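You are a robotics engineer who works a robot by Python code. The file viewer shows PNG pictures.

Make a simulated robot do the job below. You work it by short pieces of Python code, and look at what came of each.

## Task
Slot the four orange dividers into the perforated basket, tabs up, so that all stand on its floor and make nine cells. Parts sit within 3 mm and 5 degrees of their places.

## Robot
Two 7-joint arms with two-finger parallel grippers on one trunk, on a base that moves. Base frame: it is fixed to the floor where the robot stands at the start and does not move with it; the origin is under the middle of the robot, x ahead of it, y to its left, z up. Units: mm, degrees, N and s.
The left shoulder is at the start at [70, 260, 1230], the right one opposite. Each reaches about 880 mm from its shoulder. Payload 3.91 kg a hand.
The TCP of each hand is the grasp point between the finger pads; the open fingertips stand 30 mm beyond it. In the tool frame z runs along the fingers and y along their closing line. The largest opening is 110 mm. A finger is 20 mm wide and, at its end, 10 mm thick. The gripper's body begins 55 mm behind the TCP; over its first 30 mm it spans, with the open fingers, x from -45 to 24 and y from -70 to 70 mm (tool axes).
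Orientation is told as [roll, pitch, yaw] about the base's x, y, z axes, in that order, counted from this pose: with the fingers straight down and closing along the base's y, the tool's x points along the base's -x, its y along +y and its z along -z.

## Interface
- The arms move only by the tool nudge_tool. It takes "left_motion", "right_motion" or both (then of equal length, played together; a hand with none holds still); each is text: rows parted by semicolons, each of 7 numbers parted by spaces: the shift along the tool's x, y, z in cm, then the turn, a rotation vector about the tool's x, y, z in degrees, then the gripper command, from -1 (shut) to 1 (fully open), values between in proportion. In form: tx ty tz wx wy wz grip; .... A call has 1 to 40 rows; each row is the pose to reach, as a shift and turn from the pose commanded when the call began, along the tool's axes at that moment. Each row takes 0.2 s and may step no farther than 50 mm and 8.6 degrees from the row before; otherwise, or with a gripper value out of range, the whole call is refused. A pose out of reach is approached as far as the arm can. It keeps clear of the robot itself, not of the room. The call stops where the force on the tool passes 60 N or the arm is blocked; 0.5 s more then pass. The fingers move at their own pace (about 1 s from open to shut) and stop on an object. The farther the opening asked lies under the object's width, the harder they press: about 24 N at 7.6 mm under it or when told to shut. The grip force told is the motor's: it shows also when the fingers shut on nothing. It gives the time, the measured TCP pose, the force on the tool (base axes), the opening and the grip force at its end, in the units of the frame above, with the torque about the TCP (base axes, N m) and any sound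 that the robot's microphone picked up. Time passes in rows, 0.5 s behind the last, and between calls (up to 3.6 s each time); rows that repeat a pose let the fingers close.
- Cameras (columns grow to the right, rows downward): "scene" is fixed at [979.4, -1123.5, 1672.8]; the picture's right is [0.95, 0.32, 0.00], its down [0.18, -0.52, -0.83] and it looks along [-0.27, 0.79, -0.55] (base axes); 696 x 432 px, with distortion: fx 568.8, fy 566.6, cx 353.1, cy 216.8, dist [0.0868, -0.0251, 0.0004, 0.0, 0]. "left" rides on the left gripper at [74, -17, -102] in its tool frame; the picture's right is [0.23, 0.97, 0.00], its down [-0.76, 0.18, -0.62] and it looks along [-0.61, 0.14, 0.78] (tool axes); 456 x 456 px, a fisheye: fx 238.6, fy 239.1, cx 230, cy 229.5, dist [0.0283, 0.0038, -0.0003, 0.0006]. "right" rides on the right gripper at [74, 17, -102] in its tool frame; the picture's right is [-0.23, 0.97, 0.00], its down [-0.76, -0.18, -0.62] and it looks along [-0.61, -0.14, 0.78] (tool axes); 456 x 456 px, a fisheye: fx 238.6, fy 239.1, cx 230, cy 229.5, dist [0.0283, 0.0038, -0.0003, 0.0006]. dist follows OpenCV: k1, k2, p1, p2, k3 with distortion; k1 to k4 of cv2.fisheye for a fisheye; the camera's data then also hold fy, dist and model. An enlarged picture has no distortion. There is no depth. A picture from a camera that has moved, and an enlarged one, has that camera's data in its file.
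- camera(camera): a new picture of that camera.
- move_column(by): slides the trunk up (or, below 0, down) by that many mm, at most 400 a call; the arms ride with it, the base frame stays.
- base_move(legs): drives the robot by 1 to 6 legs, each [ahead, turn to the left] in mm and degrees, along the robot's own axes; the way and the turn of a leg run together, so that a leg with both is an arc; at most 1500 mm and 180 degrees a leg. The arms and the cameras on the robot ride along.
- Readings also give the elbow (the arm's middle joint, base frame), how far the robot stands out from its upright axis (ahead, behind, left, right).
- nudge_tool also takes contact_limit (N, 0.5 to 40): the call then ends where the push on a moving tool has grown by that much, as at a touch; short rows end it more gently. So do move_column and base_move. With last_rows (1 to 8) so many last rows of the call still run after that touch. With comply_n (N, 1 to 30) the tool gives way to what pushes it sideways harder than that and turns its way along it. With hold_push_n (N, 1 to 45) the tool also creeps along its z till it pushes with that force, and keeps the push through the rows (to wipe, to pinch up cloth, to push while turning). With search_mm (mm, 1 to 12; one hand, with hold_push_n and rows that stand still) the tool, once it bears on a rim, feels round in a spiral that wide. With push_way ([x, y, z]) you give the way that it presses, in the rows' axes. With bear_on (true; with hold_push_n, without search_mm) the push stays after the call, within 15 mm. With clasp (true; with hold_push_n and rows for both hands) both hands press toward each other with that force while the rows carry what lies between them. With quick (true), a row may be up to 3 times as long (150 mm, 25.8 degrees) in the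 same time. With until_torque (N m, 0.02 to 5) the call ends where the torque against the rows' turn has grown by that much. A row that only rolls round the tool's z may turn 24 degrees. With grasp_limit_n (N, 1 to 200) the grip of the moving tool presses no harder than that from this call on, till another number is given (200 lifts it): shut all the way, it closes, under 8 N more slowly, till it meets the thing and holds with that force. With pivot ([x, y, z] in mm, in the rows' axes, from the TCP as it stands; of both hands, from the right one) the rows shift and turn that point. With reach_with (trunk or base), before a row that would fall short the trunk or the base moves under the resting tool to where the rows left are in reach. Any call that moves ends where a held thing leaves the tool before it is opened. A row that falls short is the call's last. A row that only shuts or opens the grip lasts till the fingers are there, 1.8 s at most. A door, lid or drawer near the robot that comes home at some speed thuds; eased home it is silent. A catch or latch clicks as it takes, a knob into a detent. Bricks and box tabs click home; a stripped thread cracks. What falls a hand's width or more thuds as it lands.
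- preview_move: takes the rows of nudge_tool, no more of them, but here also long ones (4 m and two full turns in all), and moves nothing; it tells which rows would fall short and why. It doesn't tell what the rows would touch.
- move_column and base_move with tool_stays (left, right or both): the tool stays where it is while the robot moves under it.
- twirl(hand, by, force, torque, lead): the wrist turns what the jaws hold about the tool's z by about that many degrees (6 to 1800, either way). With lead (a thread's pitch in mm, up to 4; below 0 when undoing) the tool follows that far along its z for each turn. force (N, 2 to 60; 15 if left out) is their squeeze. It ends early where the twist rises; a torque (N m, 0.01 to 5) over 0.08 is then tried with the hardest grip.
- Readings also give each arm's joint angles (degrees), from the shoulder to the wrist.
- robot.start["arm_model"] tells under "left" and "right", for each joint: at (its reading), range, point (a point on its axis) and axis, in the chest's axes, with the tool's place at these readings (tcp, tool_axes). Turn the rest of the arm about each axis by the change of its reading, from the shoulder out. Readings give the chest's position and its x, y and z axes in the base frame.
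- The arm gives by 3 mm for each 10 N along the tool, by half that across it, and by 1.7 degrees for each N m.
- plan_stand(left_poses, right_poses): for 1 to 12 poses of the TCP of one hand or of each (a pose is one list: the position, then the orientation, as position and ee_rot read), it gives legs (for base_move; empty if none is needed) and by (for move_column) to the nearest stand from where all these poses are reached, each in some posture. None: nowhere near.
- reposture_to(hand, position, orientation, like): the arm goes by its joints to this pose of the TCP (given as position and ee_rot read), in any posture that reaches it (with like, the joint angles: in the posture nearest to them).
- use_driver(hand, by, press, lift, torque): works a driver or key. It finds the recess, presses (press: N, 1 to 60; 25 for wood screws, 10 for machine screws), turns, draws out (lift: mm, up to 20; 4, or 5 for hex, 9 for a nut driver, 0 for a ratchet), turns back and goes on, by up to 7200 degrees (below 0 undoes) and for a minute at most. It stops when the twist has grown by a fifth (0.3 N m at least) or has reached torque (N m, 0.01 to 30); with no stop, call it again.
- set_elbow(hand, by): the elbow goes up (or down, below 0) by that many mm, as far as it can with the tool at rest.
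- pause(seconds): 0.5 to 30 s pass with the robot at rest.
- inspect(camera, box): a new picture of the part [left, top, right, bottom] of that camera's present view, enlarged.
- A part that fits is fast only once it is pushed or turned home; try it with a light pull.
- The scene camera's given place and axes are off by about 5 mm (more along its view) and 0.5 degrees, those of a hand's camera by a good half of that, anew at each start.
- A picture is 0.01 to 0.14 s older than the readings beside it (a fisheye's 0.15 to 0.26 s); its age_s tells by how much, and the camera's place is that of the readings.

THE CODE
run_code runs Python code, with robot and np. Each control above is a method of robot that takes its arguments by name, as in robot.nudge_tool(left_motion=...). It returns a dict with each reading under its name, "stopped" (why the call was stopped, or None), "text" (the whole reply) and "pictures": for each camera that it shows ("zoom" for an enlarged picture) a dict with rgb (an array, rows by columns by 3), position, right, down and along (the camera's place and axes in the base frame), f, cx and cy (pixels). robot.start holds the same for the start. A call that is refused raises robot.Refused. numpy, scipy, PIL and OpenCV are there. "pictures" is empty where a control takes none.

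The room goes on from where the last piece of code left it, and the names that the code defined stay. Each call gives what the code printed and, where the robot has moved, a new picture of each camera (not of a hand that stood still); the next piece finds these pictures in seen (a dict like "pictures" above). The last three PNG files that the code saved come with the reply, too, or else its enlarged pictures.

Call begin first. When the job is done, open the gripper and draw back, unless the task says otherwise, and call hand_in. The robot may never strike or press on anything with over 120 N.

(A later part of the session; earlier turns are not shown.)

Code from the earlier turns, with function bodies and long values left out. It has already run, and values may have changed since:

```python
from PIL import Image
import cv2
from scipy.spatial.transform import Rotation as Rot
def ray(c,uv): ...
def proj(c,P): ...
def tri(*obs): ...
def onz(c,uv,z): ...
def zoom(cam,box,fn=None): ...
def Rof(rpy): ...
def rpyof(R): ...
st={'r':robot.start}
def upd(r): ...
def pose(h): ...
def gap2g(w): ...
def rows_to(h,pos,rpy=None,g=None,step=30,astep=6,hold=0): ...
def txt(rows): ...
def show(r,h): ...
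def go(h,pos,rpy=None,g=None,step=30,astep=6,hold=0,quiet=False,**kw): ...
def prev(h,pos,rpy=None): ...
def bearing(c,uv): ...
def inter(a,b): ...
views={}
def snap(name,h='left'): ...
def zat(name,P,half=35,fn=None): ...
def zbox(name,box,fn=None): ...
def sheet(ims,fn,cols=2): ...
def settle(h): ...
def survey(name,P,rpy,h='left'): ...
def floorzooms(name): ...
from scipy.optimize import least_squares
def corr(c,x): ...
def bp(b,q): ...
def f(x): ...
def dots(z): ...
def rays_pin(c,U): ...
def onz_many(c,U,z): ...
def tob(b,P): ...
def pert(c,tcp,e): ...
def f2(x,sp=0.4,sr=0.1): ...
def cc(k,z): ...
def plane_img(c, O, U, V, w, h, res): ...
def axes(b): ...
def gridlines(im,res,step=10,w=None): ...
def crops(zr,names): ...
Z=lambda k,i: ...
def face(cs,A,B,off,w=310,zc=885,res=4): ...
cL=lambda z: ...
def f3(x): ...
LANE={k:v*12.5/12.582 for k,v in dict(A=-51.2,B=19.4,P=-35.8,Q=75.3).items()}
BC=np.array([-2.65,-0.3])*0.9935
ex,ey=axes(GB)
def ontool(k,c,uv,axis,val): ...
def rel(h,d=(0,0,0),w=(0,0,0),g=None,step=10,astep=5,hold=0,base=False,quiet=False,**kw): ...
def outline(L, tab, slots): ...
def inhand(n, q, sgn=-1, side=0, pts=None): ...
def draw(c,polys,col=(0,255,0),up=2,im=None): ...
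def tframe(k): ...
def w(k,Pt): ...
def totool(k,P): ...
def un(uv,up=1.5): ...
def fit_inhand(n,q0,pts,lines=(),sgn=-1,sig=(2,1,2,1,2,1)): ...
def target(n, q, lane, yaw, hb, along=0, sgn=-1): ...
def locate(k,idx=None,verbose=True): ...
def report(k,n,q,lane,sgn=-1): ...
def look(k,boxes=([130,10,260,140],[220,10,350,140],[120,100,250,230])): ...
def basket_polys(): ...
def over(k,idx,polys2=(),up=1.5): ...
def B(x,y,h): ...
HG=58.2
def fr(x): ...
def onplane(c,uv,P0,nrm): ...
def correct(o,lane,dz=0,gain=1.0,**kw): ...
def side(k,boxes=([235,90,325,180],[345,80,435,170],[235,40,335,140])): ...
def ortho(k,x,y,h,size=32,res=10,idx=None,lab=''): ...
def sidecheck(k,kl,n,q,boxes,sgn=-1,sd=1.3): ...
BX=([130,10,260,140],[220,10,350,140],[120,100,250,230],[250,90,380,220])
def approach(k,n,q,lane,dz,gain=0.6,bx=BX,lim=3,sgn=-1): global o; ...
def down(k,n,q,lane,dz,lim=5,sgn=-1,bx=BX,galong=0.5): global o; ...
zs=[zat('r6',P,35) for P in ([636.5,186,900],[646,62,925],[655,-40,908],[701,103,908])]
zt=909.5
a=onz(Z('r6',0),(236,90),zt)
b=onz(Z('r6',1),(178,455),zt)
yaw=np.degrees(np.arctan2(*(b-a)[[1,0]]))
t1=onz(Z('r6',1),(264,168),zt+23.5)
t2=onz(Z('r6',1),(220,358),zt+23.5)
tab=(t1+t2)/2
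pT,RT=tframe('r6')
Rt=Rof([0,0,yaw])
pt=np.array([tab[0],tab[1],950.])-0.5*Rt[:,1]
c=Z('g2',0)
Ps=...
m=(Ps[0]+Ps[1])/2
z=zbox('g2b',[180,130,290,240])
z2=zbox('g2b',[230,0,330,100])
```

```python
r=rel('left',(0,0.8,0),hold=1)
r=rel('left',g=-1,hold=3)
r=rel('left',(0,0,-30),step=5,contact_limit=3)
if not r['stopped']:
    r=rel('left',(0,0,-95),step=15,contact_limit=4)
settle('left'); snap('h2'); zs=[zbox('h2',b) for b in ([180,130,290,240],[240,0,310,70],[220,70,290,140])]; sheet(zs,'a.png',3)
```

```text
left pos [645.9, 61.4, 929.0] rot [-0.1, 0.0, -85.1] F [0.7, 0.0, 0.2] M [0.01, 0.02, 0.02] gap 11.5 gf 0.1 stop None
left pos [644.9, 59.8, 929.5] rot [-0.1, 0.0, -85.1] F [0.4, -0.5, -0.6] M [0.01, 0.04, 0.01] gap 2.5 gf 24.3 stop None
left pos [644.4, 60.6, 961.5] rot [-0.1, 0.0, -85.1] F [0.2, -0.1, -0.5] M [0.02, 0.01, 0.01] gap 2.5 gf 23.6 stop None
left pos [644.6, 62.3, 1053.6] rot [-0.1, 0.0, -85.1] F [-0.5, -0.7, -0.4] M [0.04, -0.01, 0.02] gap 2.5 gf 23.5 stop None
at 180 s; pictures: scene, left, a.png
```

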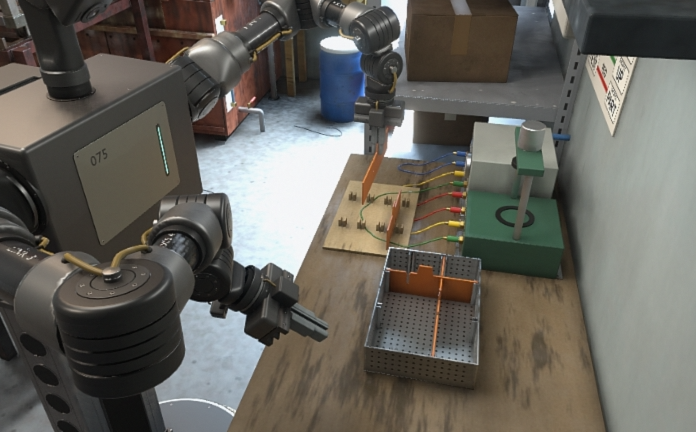

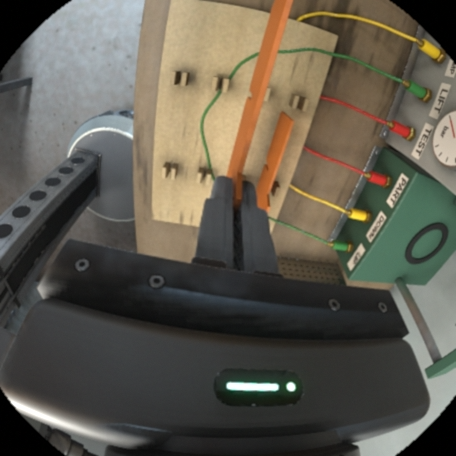

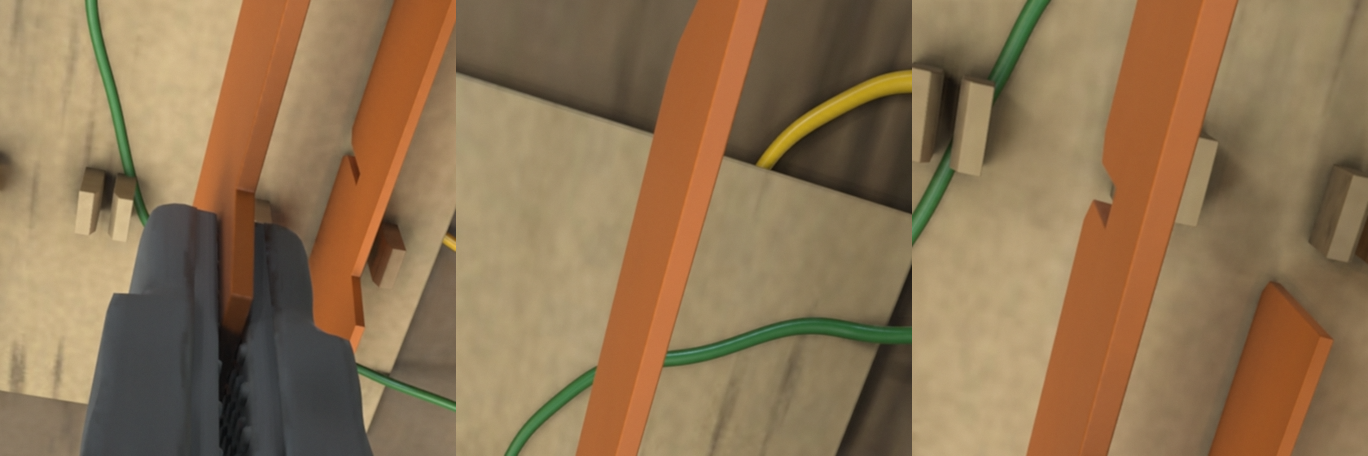

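```python
t=1.35
pts2=[('h2',1,(145,3),-t,(221,45)),('h2',2,(80.1,0),-t,(190,163)),('h2',2,(70.1,0),-t,(175,208))]
TOP=[(145,60),(40,60)]; BOT=[(145,0),(40,0)]
lines2=[('h2',1,TOP,t,(311,0)),('h2',1,TOP,-t,(283,0)),('h2',1,BOT,-t,(121,455)),('h2',2,BOT,-t,(116,455)),('h2',2,TOP,t,(197,455)),('h2',2,TOP,-t,(174,455)),('h2',0,TOP,-t,(236,189)),('h2',0,TOP,t,(255,192))]
q2=fit_inhand(2,np.array([-19,0.5,79.3,-0.1,0.1,-0.25]),pts2,lines2,sgn=1,sig=(3,1,0.05,0.3,0.03,1))
sheet([draw(Z('h2',i),[w('h2',inhand(2,q2,1,sd)) for sd in (-t,t)],up=1) for i in (0,1,2)],'a.png',3)
r=go('left',[760,-160,1075],[0,0,277],step=25,astep=5)
p,R=target(2,q2,'A',270,140); print(p,rpyof(R))
r=go('left',p,R,step=25,astep=5)
p,R=target(2,q2,'A',270,78)
r=go('left',p,R,step=8,contact_limit=3)
look('k1',BX); o=report('k1',2,q2,'A',1)
sheet(sidecheck('s6','k1',2,q2,([245,70,335,160],[345,70,445,170]),1,-t),'b.png')
```

```text
q [-19.65   0.68  79.29  -0.03   0.12  -0.34] sd [0.06 0.11 0.05 0.08 0.03 0.06]
res [ -0.53   3.8    2.66 -21.2   -2.7   18.06  -0.2    1.    -0.48   0.93  -0.04  -3.57   1.98   1.74]
left pos [760.9, -160.4, 1074.4] rot [0.3, -0.1, -82.9] F [-0.5, 0.5, -1.1] M [0.0, -0.02, 0.04] gap 2.5 gf 23.9 stop None
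[ 804.46 -267.09 1065.75] [ -0.03  -0.12 -83.24]
left pos [804.1, -265.4, 1066.5] rot [-0.3, -0.3, -83.5] F [0.2, -0.3, 0.0] M [0.02, -0.03, -0.02] gap 2.5 gf 23.7 stop None
left pos [804.3, -269.6, 1002.0] rot [0.2, -0.1, -83.0] F [-0.3, -0.3, -1.4] M [0.0, 0.02, 0.02] gap 2.5 gf 24.1 stop None
k1 n 164 e [-0.17 -0.1   0.21  0.03 -0.12  0.03] med 0.17456400089014323
  end-   across 0.41 along -147.95 height 77.38
  end+   across -1.08 along 142.05 height 77.47
  mid    across -0.33 along -2.95 height 77.42
  midtop across -0.62 along -2.97 height 137.42
s6 n 1 e [ 0.21  0.1   0.39  0.05 -0.03 -0.02] med 0.04077515523934718
at 187 s; pictures: scene, left, a.png, b.png
```

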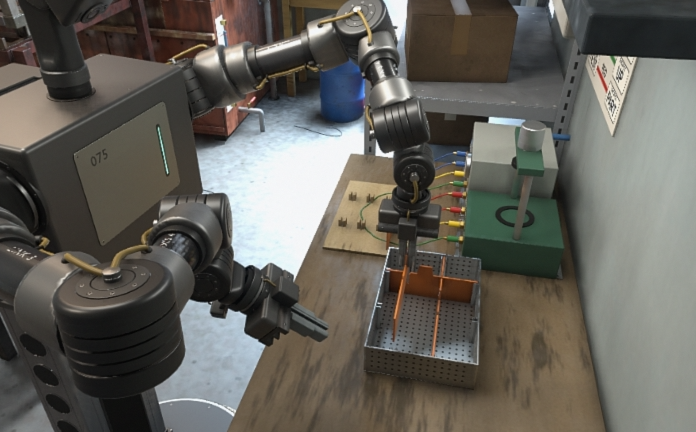

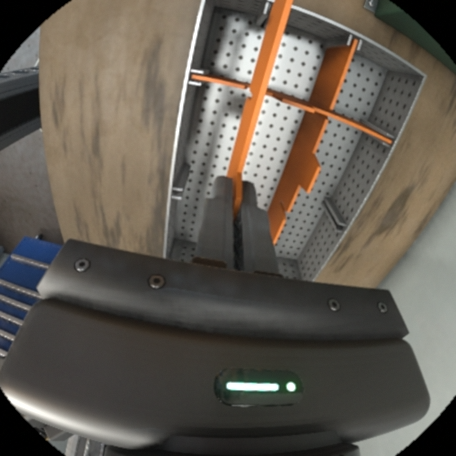

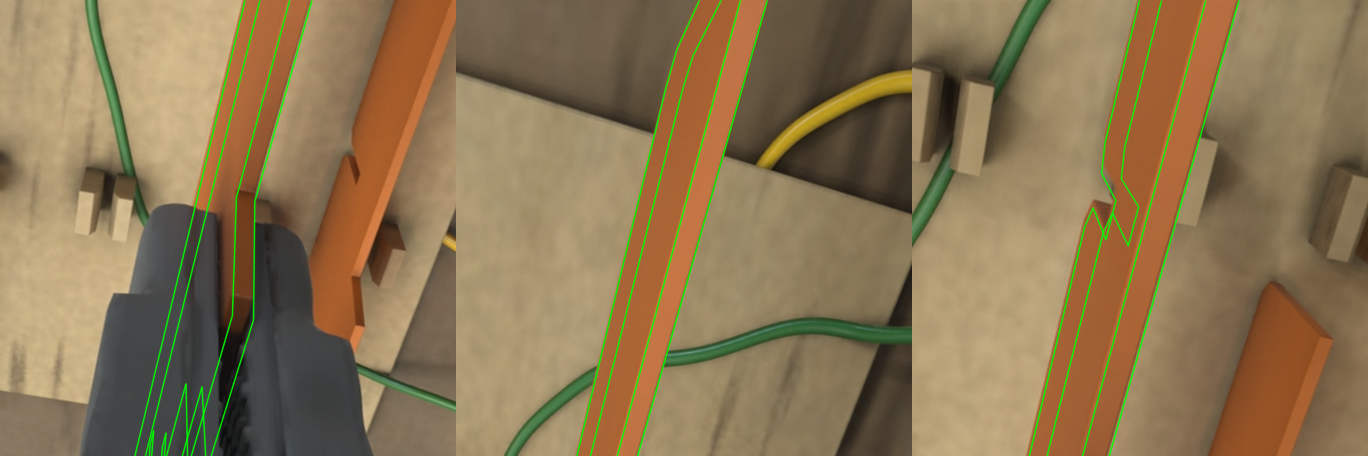

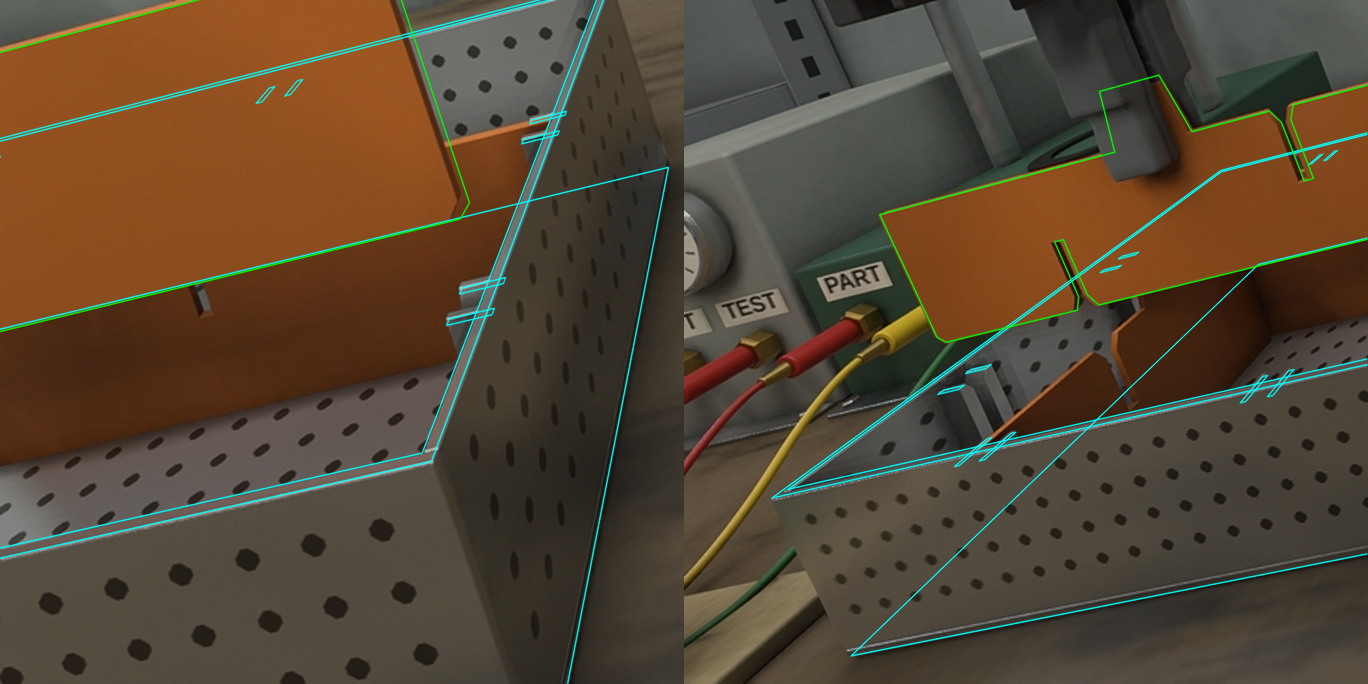

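```python
q2[0]+=0.4
o=report('k1',2,q2,'A',1)
r=approach('k2',2,q2,'A',-9,gain=0.7,sgn=1)
r=approach('k3',2,q2,'A',-3,gain=0.6,sgn=1)
```

```text
end-   across 0.41 along -147.55 height 77.38
  end+   across -1.08 along 142.45 height 77.47
  mid    across -0.33 along -2.55 height 77.42
  midtop across -0.62 along -2.57 height 137.42
shift [ 0.02  2.57 -9.  ] yaw -0.29554274270981584
left pos [805.5, -267.2, 994.6] rot [0.0, -0.2, -83.3] F [-0.3, 0.1, -0.4] M [0.03, -0.03, 0.02] gap 2.5 gf 23.8 stop None
k2 n 151 e [-1.21 -0.05  0.56  0.05 -0.06  0.04] med 0.1912861253018434
  end-   across -0.62 along -145.66 height 69.52
  end+   across 0.39 along 144.34 height 69.55
  mid    across -0.11 along -0.66 height 69.54
  midtop across -0.36 along -0.67 height 129.54
  F [0.08, 0.23, -0.59] M [0.03, -0.02, 0.03]
shift [ 0.03  0.67 -3.  ] yaw 0.19873132470860763
left pos [803.6, -267.3, 992.5] rot [0.0, -0.2, -83.3] F [0.1, -0.6, -0.1] M [0.02, 0.02, 0.02] gap 2.5 gf 23.5 stop None
k3 n 139 e [-0.67 -0.04  0.18 -0.07 -0.02  0.01] med 0.21639397808681338
  end-   across -1.11 along -144.81 height 66.15
  end+   across -0.14 along 145.19 height 66.23
  mid    across -0.63 along 0.19 height 66.19
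  midtop across -0.86 along 0.17 height 126.19
  F [0.13, 0.0, -0.4] M [0.03, 0.02, -0.02]
at 191 s; pictures: scene, left, 422_zoom.png, 423_zoom.png, 424_zoom.png
```

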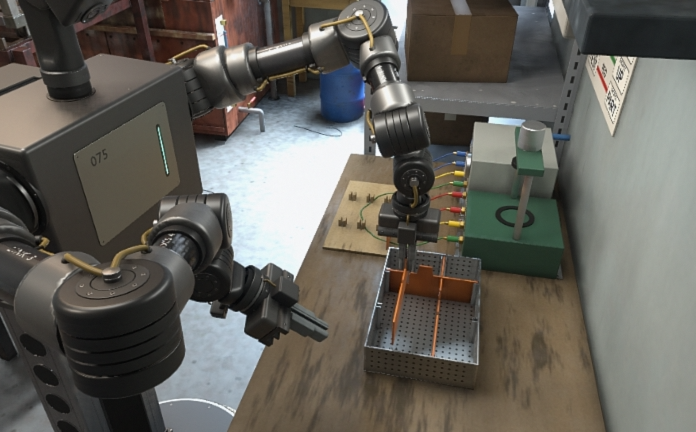

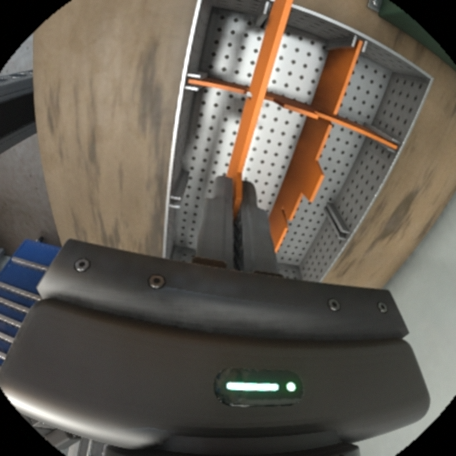

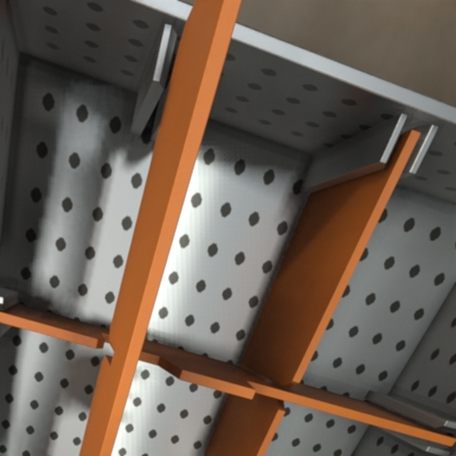

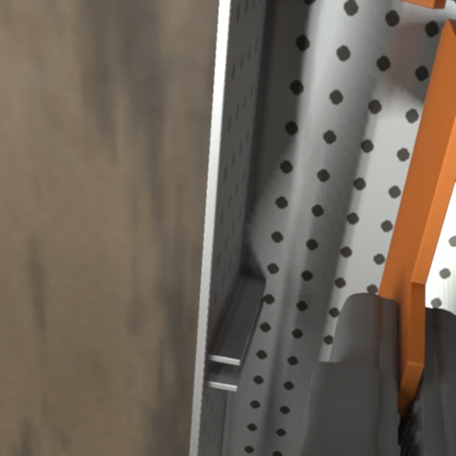

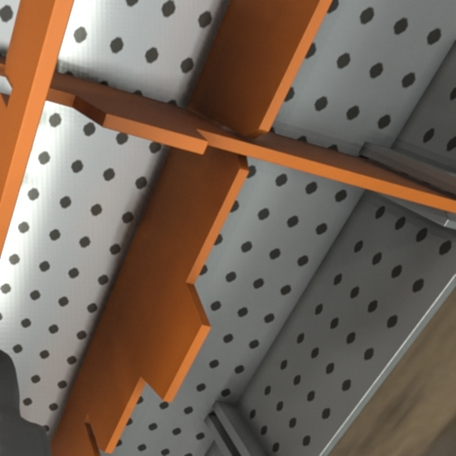

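```python
r=approach('k4',2,q2,'A',-20,gain=0.6,sgn=1)
ims=side('s7',([240,60,330,150],[345,60,445,160])); sheet(ims+[zoom('scene',[360,240,450,380])['rgb']],'a.png',3)
```

```text
shift [  0.65  -0.11 -20.  ] yaw 0.1922018227237101
left pos [802.2, -266.4, 981.5] rot [-0.1, 0.0, -83.1] F [0.7, -0.4, -0.7] M [-0.02, -0.05, -0.07] gap 2.5 gf 23.9 stop stopped in row 6 (left hand): the force on the tool changed by as much as was asked; the commanded pose now lies on the row's line, as far along as the tool got
k4 n 104 e [-0.93 -0.72 -1.   -0.   -0.05  0.03] med 0.20380556435303276
  end-   across -0.54 along -144.34 height 56.40
  end+   across -0.48 along 145.66 height 56.39
  mid    across -0.51 along 0.66 height 56.39
  midtop across -0.64 along 0.66 height 116.39
  F [0.25, 0.09, -0.47] M [-0.03, -0.02, -0.01]
at 193 s; pictures: scene, left
```

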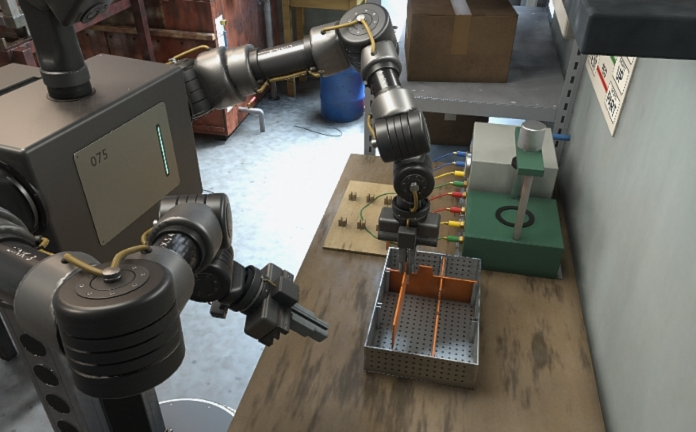

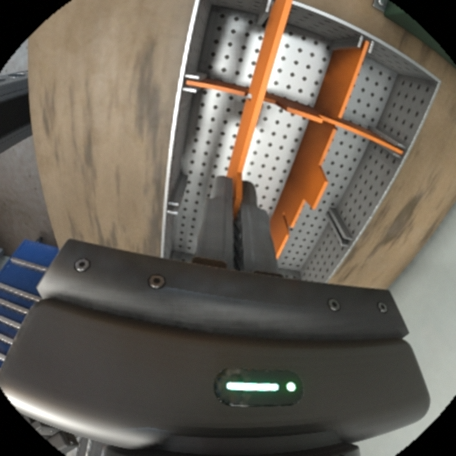

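```python
ims=side('s7',([240,70,310,140],[360,70,440,150]))
zz=zoom('scene',[370,300,440,370])['rgb']; print(zz.shape)
sheet(ims+[cv2.resize(zz,(456,int(456*zz.shape[0]/zz.shape[1]))),draw(Z('k4',1),[w('k4',inhand(2,q2,1,sd)) for sd in (-t,t)],up=1)],'c.png',2)
```

```text
(434, 696, 3)
at 193 s; pictures: c.png
```

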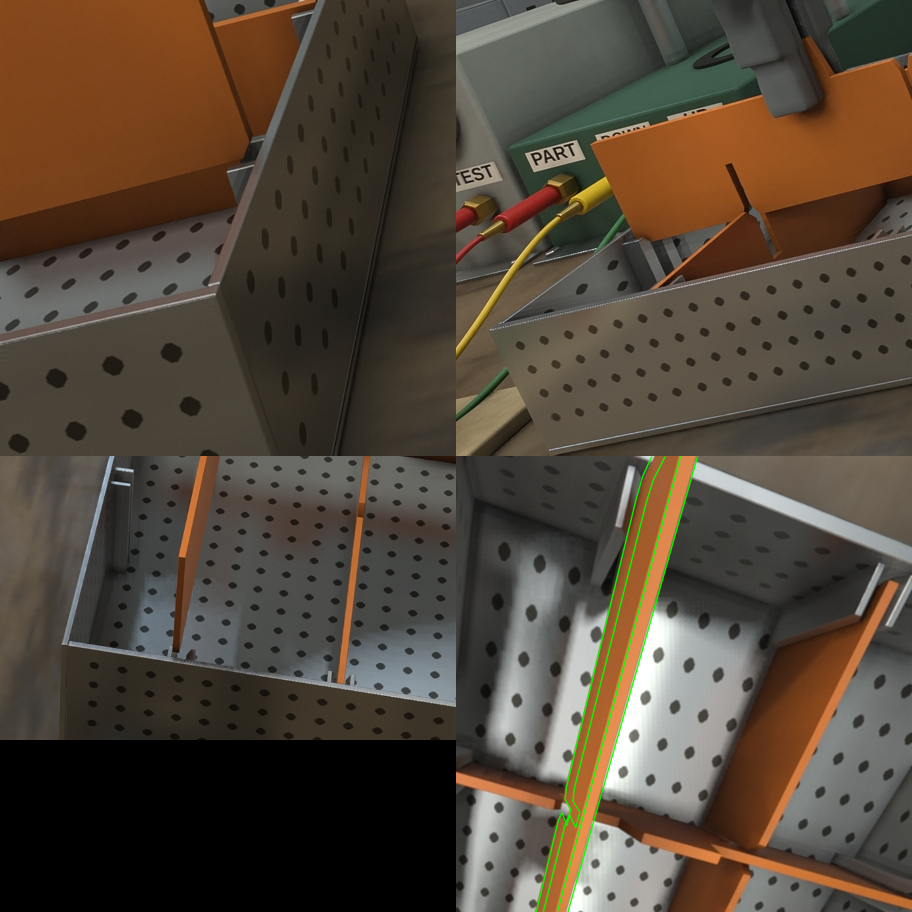

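```python
zs1=zoom('scene',[378,335,410,357],'a.png')
zs2=zoom('right',[255,88,285,118]); Image.fromarray(zs2['rgb'][::-1,::-1]).save('b.png')
```

```text
at 193 s; pictures: a.png, b.png
```

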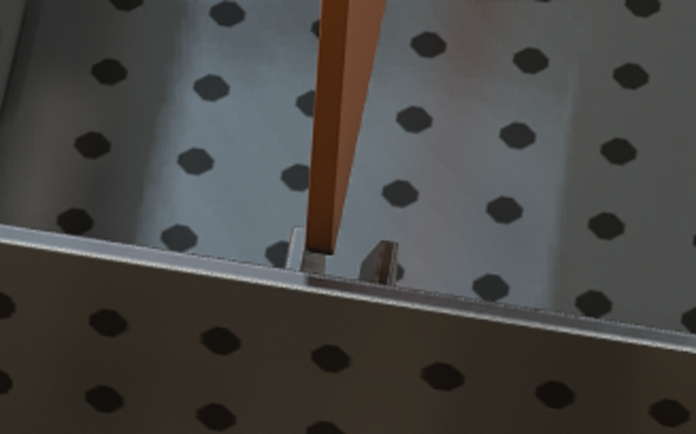

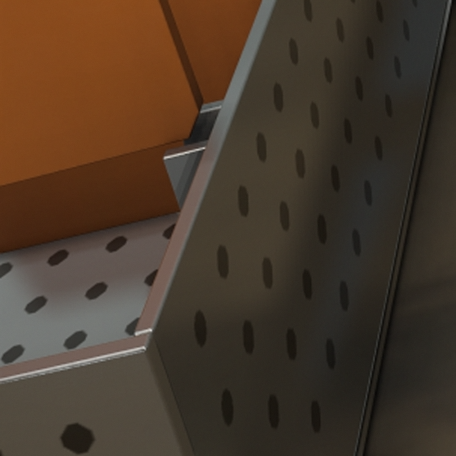

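```python
snap('s8','right'); zbox('s8',[235,40,335,140]); zbox('s8',[245,75,315,145]); zbox('s8',[365,75,445,155]); zbox('s8',[255,88,285,118])
views['s8']['e']=np.zeros(6)
ims=over('s8',range(4),[w('k4',inhand(2,q2,1,-t))])
sheet(ims,'a.png')
```

```text
at 193 s; pictures: a.png
```

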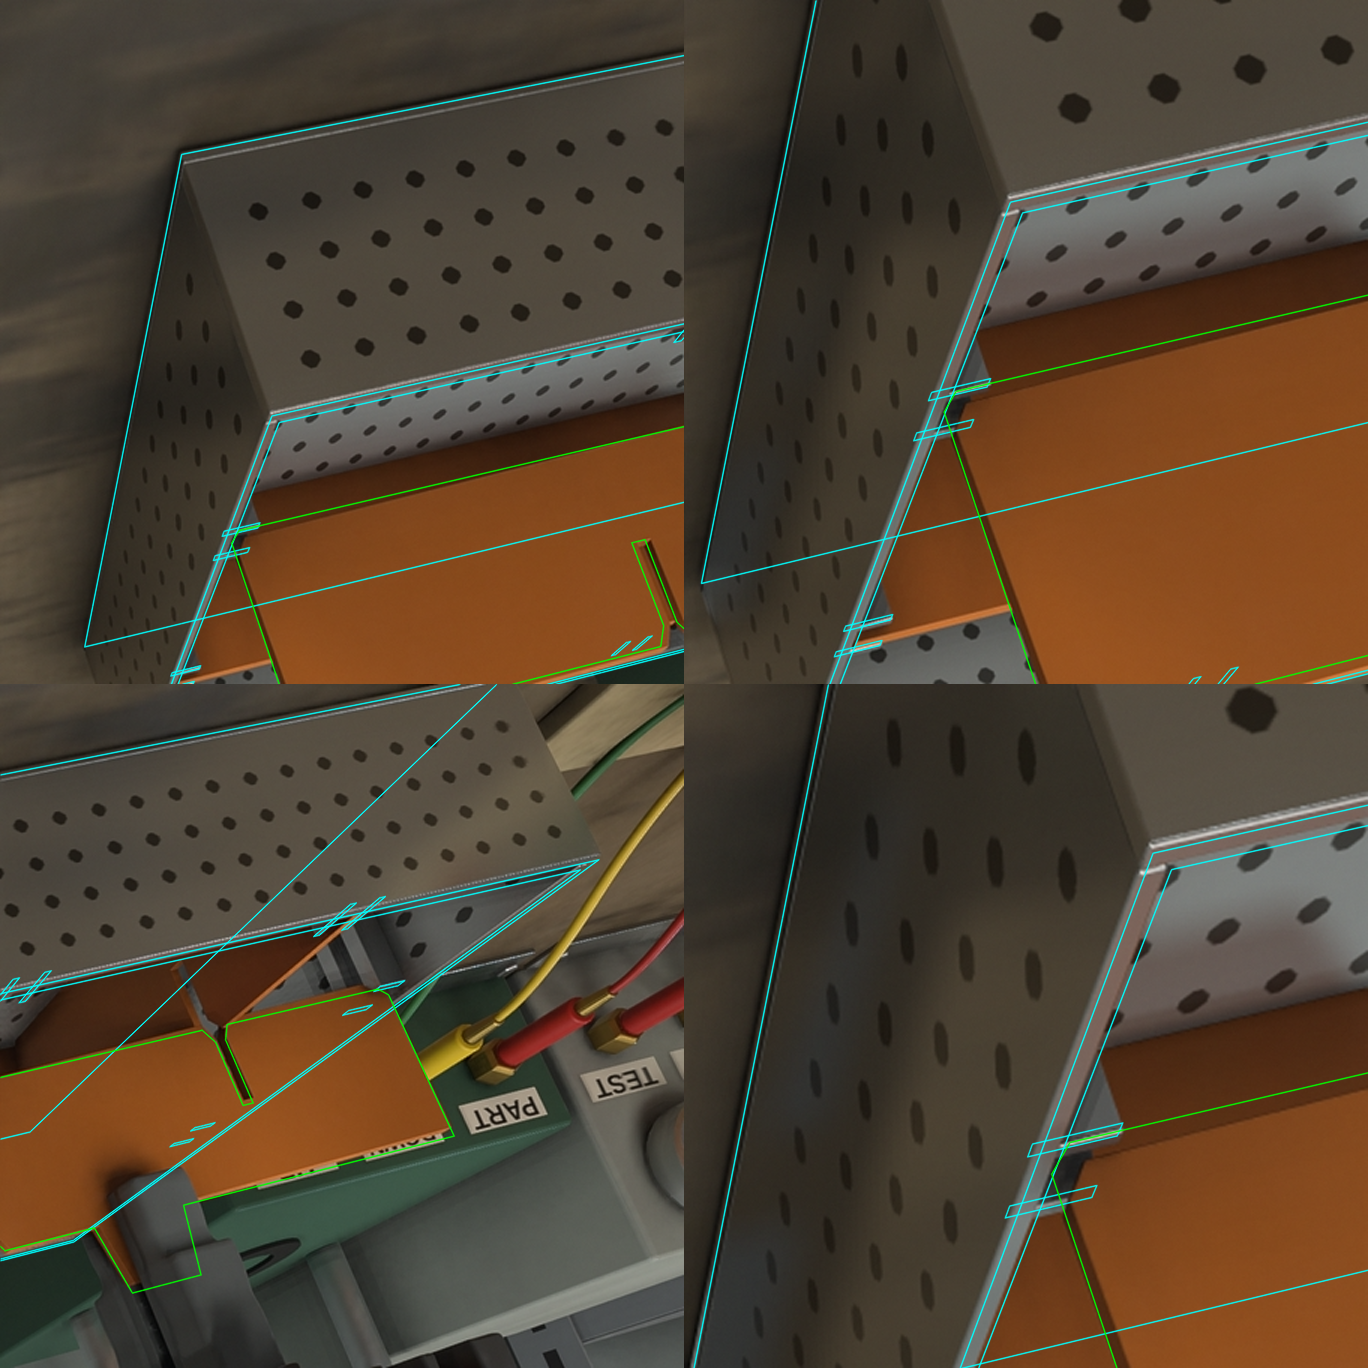

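```python
r=rel('left',[0,0,6],base=True,step=3,hold=2)
look('k5',BX); zs=[zbox('k5',b) for b in ([240,0,310,70],[220,70,290,140],[180,130,290,240])]
snap('s9','right'); zr_=[zbox('s9',b) for b in ([245,85,335,175],[365,75,445,155])]
sheet(zs+zr_,'a.png',3)
zs1=zoom('scene',[378,330,410,357],'b.png')
o=report('k5',2,q2,'A',1)
```

```text
left pos [802.8, -267.6, 986.8] rot [-0.1, -0.1, -83.1] F [0.4, 0.2, -0.2] M [0.0, 0.01, 0.01] gap 2.5 gf 24.2 stop None
k5 n 108 e [ 0.04  0.19  0.05 -0.   -0.11 -0.01] med 0.18134060141429842
  end-   across -1.00 along -144.46 height 61.02
  end+   across -1.22 along 145.54 height 61.11
  mid    across -1.11 along 0.54 height 61.07
  midtop across -1.21 along 0.52 height 121.07
at 194 s; pictures: scene, left, a.png, b.png
```

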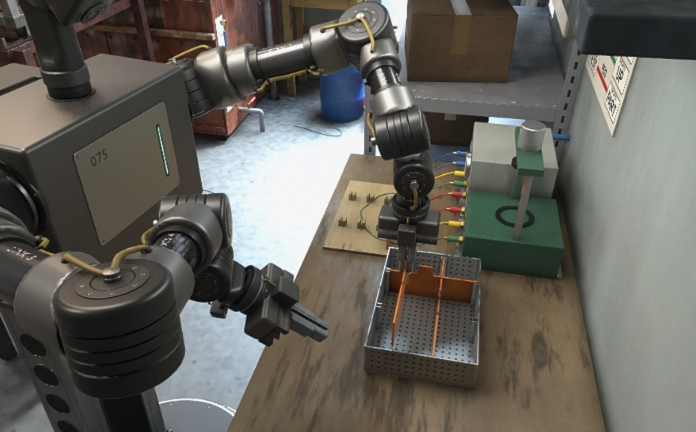

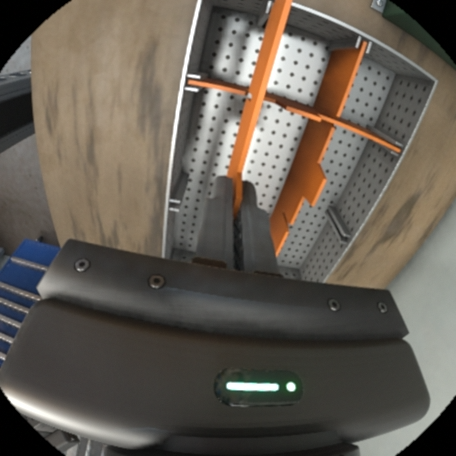

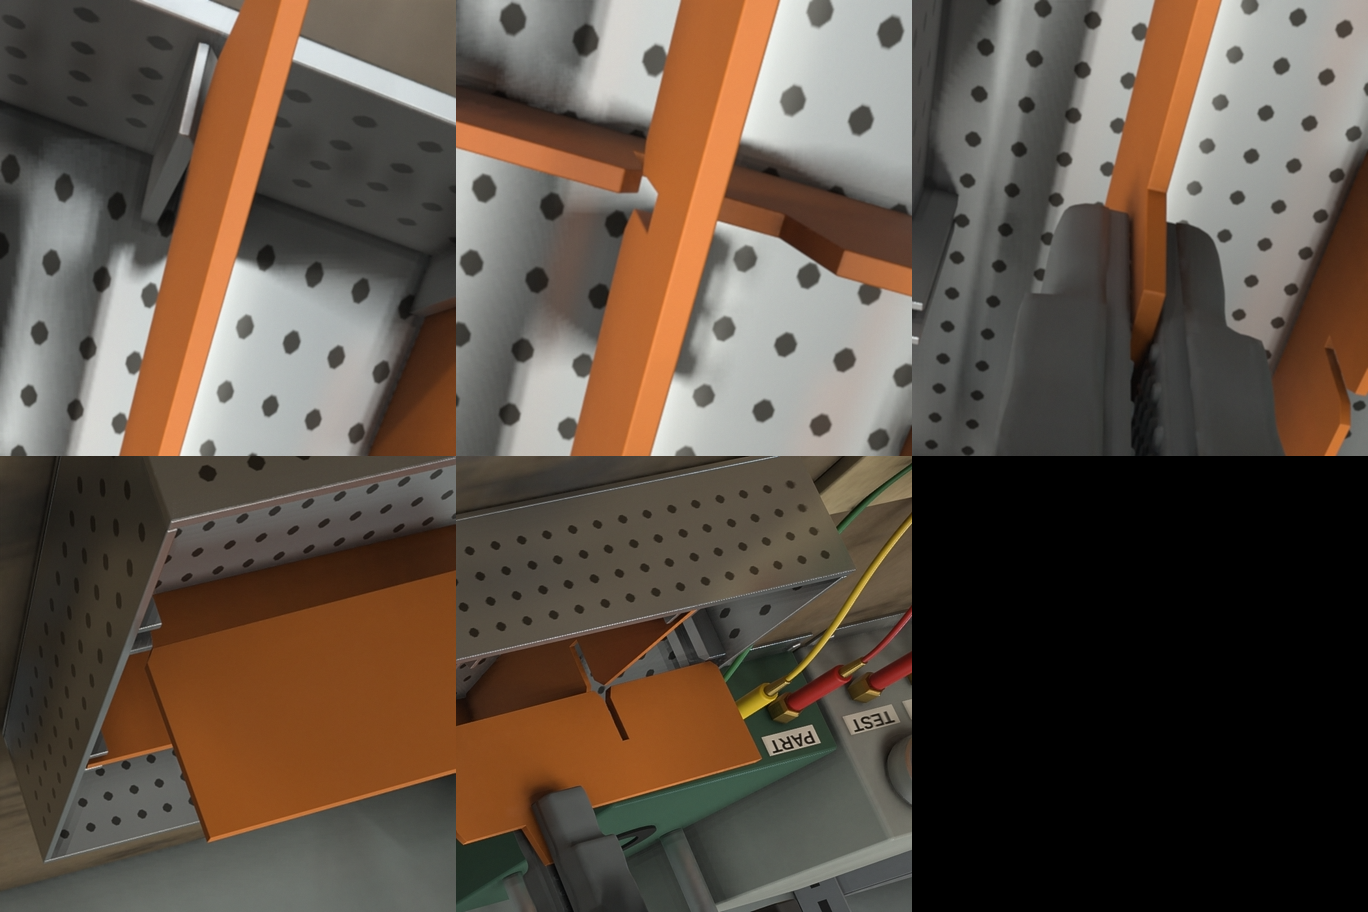

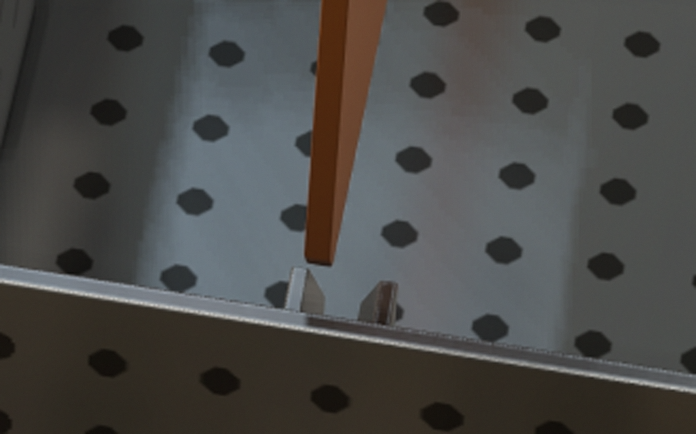

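```python
def regloc(c,Ps,uvs):
    d=dict(c); e=(np.array(uvs,float)-proj(c,Ps)).mean(0); d['cx']=c['cx']+e[0]; d['cy']=c['cy']+e[1]; return d
cs=regloc(zs1,[B(LANE['A']-5,BC[1]-137.2,HG),B(LANE['A']+5,BC[1]-137.2,HG)],[(299,268),(390,282)])
cr0=regloc(Z('s9',0),[B(LANE['A']-5,BC[1]-137.2,HG)],[(161,167)]); print(cr0['cx']-Z('s9',0)['cx'],cr0['cy']-Z('s9',0)['cy'])
cr1=Z('s9',1)
def W2(q,sh,sd): return w('k5',inhand(2,q,1,sd,sh))
l5=[(4,TOP,t,(311,0)),(4,TOP,-t,(281,0)),(4,BOT,-t,(120,455)),(5,BOT,-t,(115,455)),(5,TOP,t,(198,455)),(5,TOP,-t,(172,455)),(6,TOP,-t,(236,189)),(6,TOP,t,(255,193))]
def fj(x):
    q=x[:6]; L=x[6]; o=[]
    o+=list((proj(cs,W2(q,(-L+3,0),0))[0]-(318,265))/[2,5])
    for c,sh,uv in [(cr0,(-L+3,0),(157,189)),(cr0,(-L,60),(211,381)),(cr1,(L-3,0),(250,204)),(cr1,(L,60),(304,304)),(cr1,(75.1,30.5),(170,284))]: o+=list((proj(c,W2(q,sh,-t))[0]-uv)/1.5)
    for i,sh,sd,uv in l5:
        a,b=proj(Z('k5',i),W2(q,sh,sd)); d=(b-a)/np.linalg.norm(b-a); o.append((d[0]*(uv[1]-a[1])-d[1]*(uv[0]-a[0]))/2)
    o+=list((proj(Z('k5',4),W2(q,(L,3),-t))[0]-(222,52))/[2,6])
    return np.r_[o,(q-q2)/[2,1,1,0.5,2,1],(L-145)/1]
s=least_squares(fj,np.r_[q2,145]); print(s.x,s.fun); q2b=s.x[:6]
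o=report('k5',2,q2b,'A',1)
```

```text
0.29034521418969916 -0.04301484477400663
[-19.03   0.19  79.53   0.12  -1.13   0.08 144.61] [ 0.69 -1.07 -1.83  0.42  0.8  -0.78  1.81  0.78  0.73 -0.7  -0.38 -0.28  0.56  2.45  0.2  -0.05 -1.21 -1.38  0.29 -0.05 -0.89  0.77  0.11 -0.49
  0.24  0.3  -0.63  0.42 -0.39]
  end-   across -2.55 along -144.20 height 63.95
  end+   across -0.65 along 145.73 height 57.70
  mid    across -1.60 along 0.76 height 60.82
  midtop across -1.54 along 2.06 height 120.81
at 194 s; pictures: none, as the robot has not moved
```

```python
def servo(kprev,k,n,q,lane,yaw,hb,sgn,gain=0.7,lim=3):
    global o
    pT,RT=tframe(kprev); p,R=target(n,q,lane,yaw,hb)
    d=p-pT; wv=Rot.from_matrix(R@RT.T).as_rotvec(degrees=True)
    lever=np.cross(np.radians(wv),-(RT@q[:3])); dd=lever+(d-lever)*[gain,gain,1]; print('d',dd,'w',wv)
    r=rel('left',dd,wv,base=True,step=3,contact_limit=lim,hold=2)
    look(k,BX); o=report(k,n,q,lane,sgn); print('  F',st['r'].get('left_mean force'),'M',st['r']['left_moment']); return r
q2=q2b.copy()
r=servo('k5','k6',2,q2,'A',270,63,1)
zs1=zoom('scene',[378,330,410,357],'b.png')
```

```text
d [ 1.19 -2.12  2.57] w [1.23 0.1  0.38]
left pos [803.7, -268.4, 988.3] rot [0.2, 1.3, -82.6] F [0.6, -0.6, -0.9] M [0.02, 0.04, -0.03] gap 2.5 gf 24.3 stop None
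k6 n 141 e [ 0.91 -0.86  0.06 -0.12 -0.16 -0.02] med 0.20982568744503283
  end-   across 0.59 along -144.77 height 62.00
  end+   across 0.03 along 145.23 height 62.34
  mid    across 0.31 along 0.23 height 62.17
  midtop across 0.19 along 0.16 height 122.17
  F [-0.06, 0.19, -0.52] M [-0.01, -0.01, -0.02]
at 196 s; pictures: scene, b.png
```

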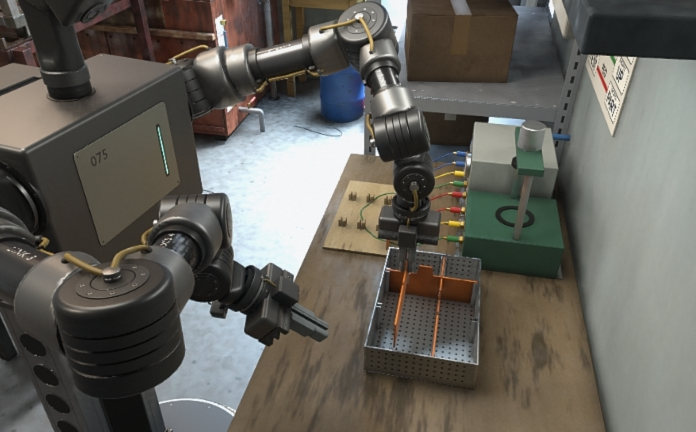

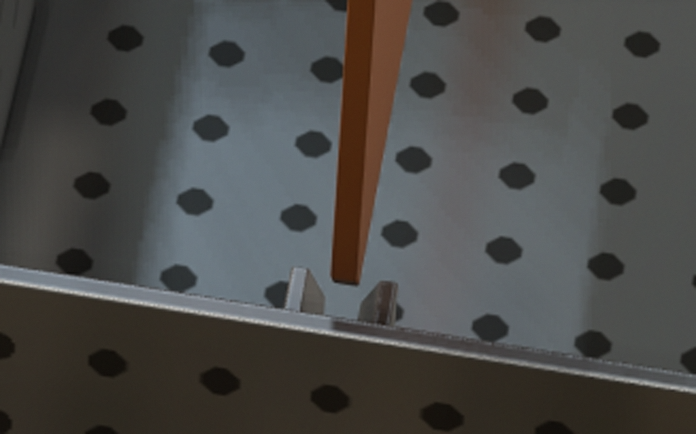

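```python
r=down('k7',2,q2,'A',-15,lim=4,sgn=1)
ims=side('s10',([240,70,310,140],[360,60,440,140]))
zz=zoom('scene',[378,330,410,357])['rgb']
sheet(ims+[cv2.resize(zz,(456,284)),draw(Z('k7',1),[w('k7',inhand(2,q2,1,sd)) for sd in (-t,t)],up=1)],'c.png',2)
```

```text
shift [  0.    -0.12 -15.  ]
left pos [804.6, -270.6, 973.9] rot [0.1, 1.3, -82.6] F [0.3, -0.1, -0.9] M [-0.01, 0.02, -0.06] gap 2.5 gf 23.9 stop None
k7 n 109 e [ 0.08  0.67 -0.37 -0.03 -0.17  0.05] med 0.20875512335966562
  end-   across 0.76 along -145.90 height 46.52
  end+   across 0.53 along 144.10 height 46.90
  mid    across 0.65 along -0.90 height 46.71
  midtop across 0.55 along -0.97 height 106.71
  F [-0.5, 0.07, -0.57] M [0.0, 0.02, -0.01]
at 199 s; pictures: scene, left, c.png
```

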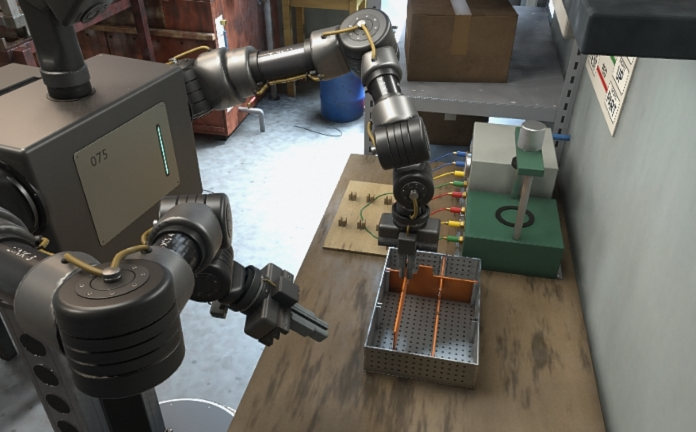

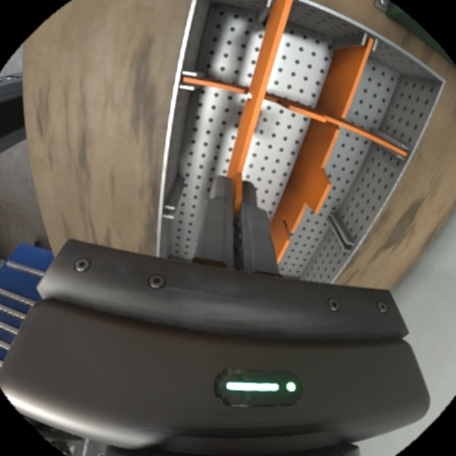

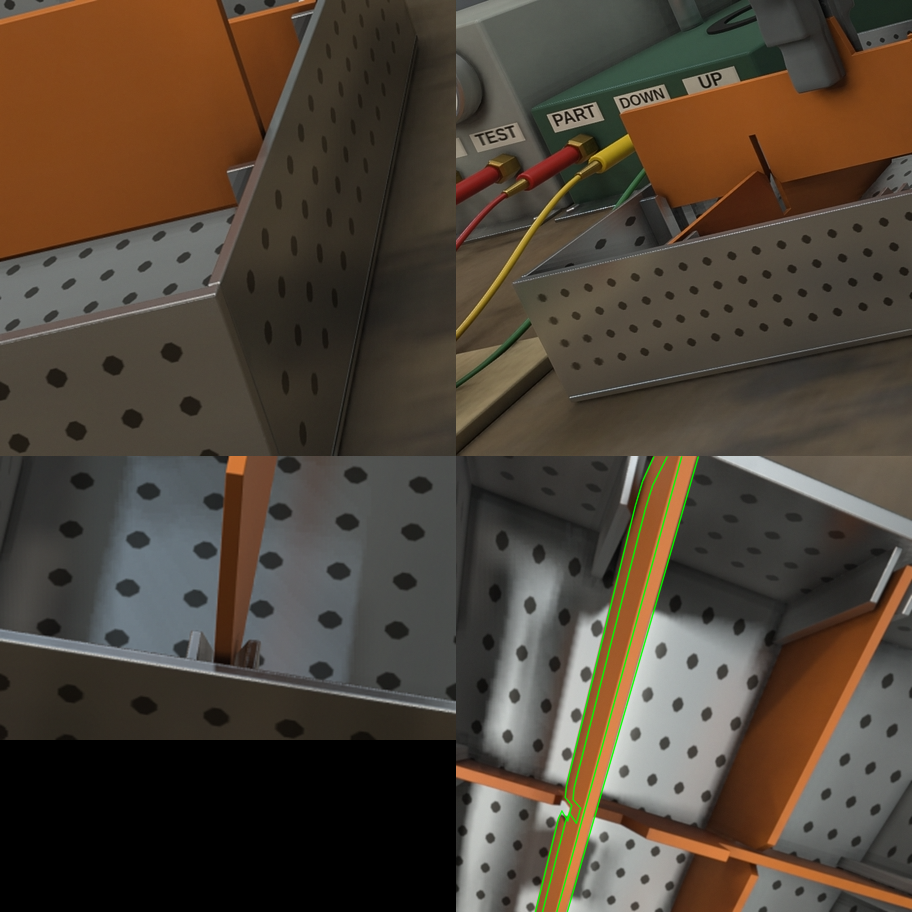

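```python
r=down('k8',2,q2,'A',-12,sgn=1)
if not r['stopped']: r=down('k9',2,q2,'A',-15,sgn=1)
if not r['stopped']: r=down('k10',2,q2,'A',-(o[2,2]-4.5),sgn=1)
ims=side('s11',([240,60,320,140],[350,60,440,150])); sheet(ims,'a.png')
```

```text
shift [ -0.19   0.43 -12.  ]
left pos [805.5, -269.6, 960.7] rot [0.2, 1.3, -82.6] F [0.4, 0.4, -0.4] M [0.04, -0.06, -0.04] gap 2.5 gf 24.2 stop None
k8 n 92 e [ 0.7   0.13 -0.48 -0.03 -0.16  0.13] med 0.21474159005257576
  end-   across 0.61 along -144.78 height 35.12
  end+   across 0.17 along 145.21 height 35.38
  mid    across 0.39 along 0.22 height 35.25
  midtop across 0.30 along 0.16 height 95.25
  F [0.04, 0.0, -0.7] M [0.02, 0.02, -0.03]
shift [  0.02  -0.11 -15.  ]
left pos [804.7, -268.7, 945.5] rot [0.1, 1.3, -82.6] F [-0.6, -0.2, -0.1] M [0.0, 0.03, -0.04] gap 2.5 gf 24.4 stop None
k9 n 77 e [-0.14  1.18 -0.41 -0.18 -0.1   0.02] med 0.21689518856481982
  end-   across 0.83 along -143.74 height 19.43
  end+   across 0.60 along 146.26 height 19.58
  mid    across 0.72 along 1.26 height 19.50
  midtop across 0.65 along 1.23 height 79.50
  F [-0.09, 0.1, -0.56] M [-0.01, 0.03, 0.0]
shift [  0.06  -0.63 -15.  ]
left pos [804.0, -270.1, 930.9] rot [0.2, 1.4, -82.7] F [0.4, 0.5, 0.2] M [0.05, 0.01, -0.07] gap 2.5 gf 23.8 stop None
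k10 n 56 e [ 0.13 -0.86 -0.48 -0.04 -0.17  0.08] med 0.23165045515115423
  end-   across 0.16 along -145.41 height 5.52
  end+   across 0.16 along 144.59 height 6.28
  mid    across 0.16 along -0.41 height 5.90
  midtop across -0.01 along -0.57 height 65.90
  F [1.62, 0.47, -0.22] M [0.06, -0.05, -0.08]
at 206 s; pictures: scene, left, a.png
```

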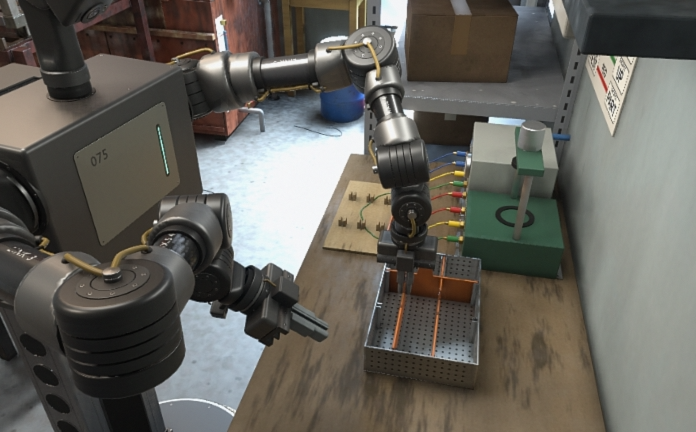

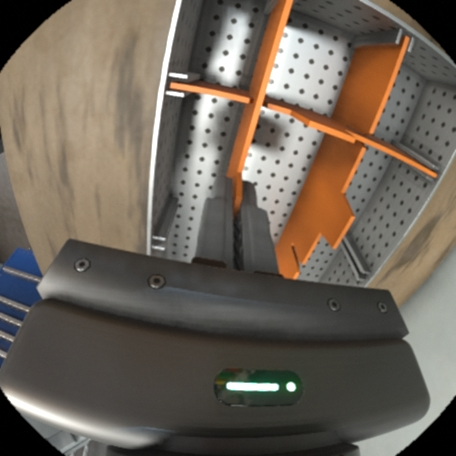

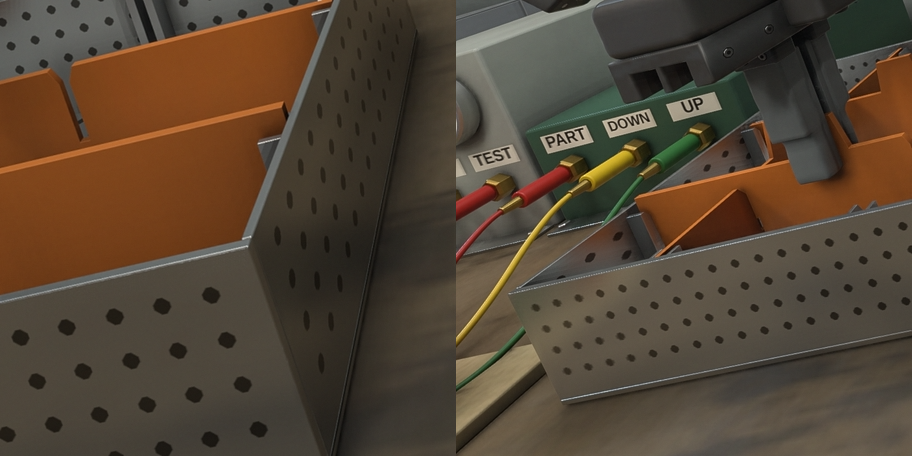

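```python
r=rel('left',0.5*ex+0.2*ey+[0,0,-11],base=True,step=1,contact_limit=3.5)
look('k11',BX); o=report('k11',2,q2,'A',1); print('  F',st['r'].get('left_mean force'),'M',st['r']['left_moment'])
ims=side('s12',([240,60,320,140],[350,60,440,150])); sheet(ims,'a.png')
```

```text
left pos [804.7, -269.2, 927.0] rot [0.1, 1.0, -82.6] F [0.4, -0.1, -0.8] M [-0.04, 0.04, -0.08] gap 2.5 gf 23.6 stop stopped in row 10 (left hand): the force on the tool changed by as much as was asked; the commanded pose now lies on the row's line, as far along as the tool got
k11 n 57 e [ 0.48 -0.16 -0.52 -0.16 -0.15 -0.01] med 0.2391794170880246
  end-   across 0.53 along -145.52 height -0.31
  end+   across 0.19 along 144.48 height -0.73
  mid    across 0.36 along -0.52 height -0.52
  midtop across 0.25 along -0.44 height 59.48
  F [-0.11, 0.4, 0.72] M [-0.12, 0.03, -0.03]
at 209 s; pictures: scene, left, a.png
```

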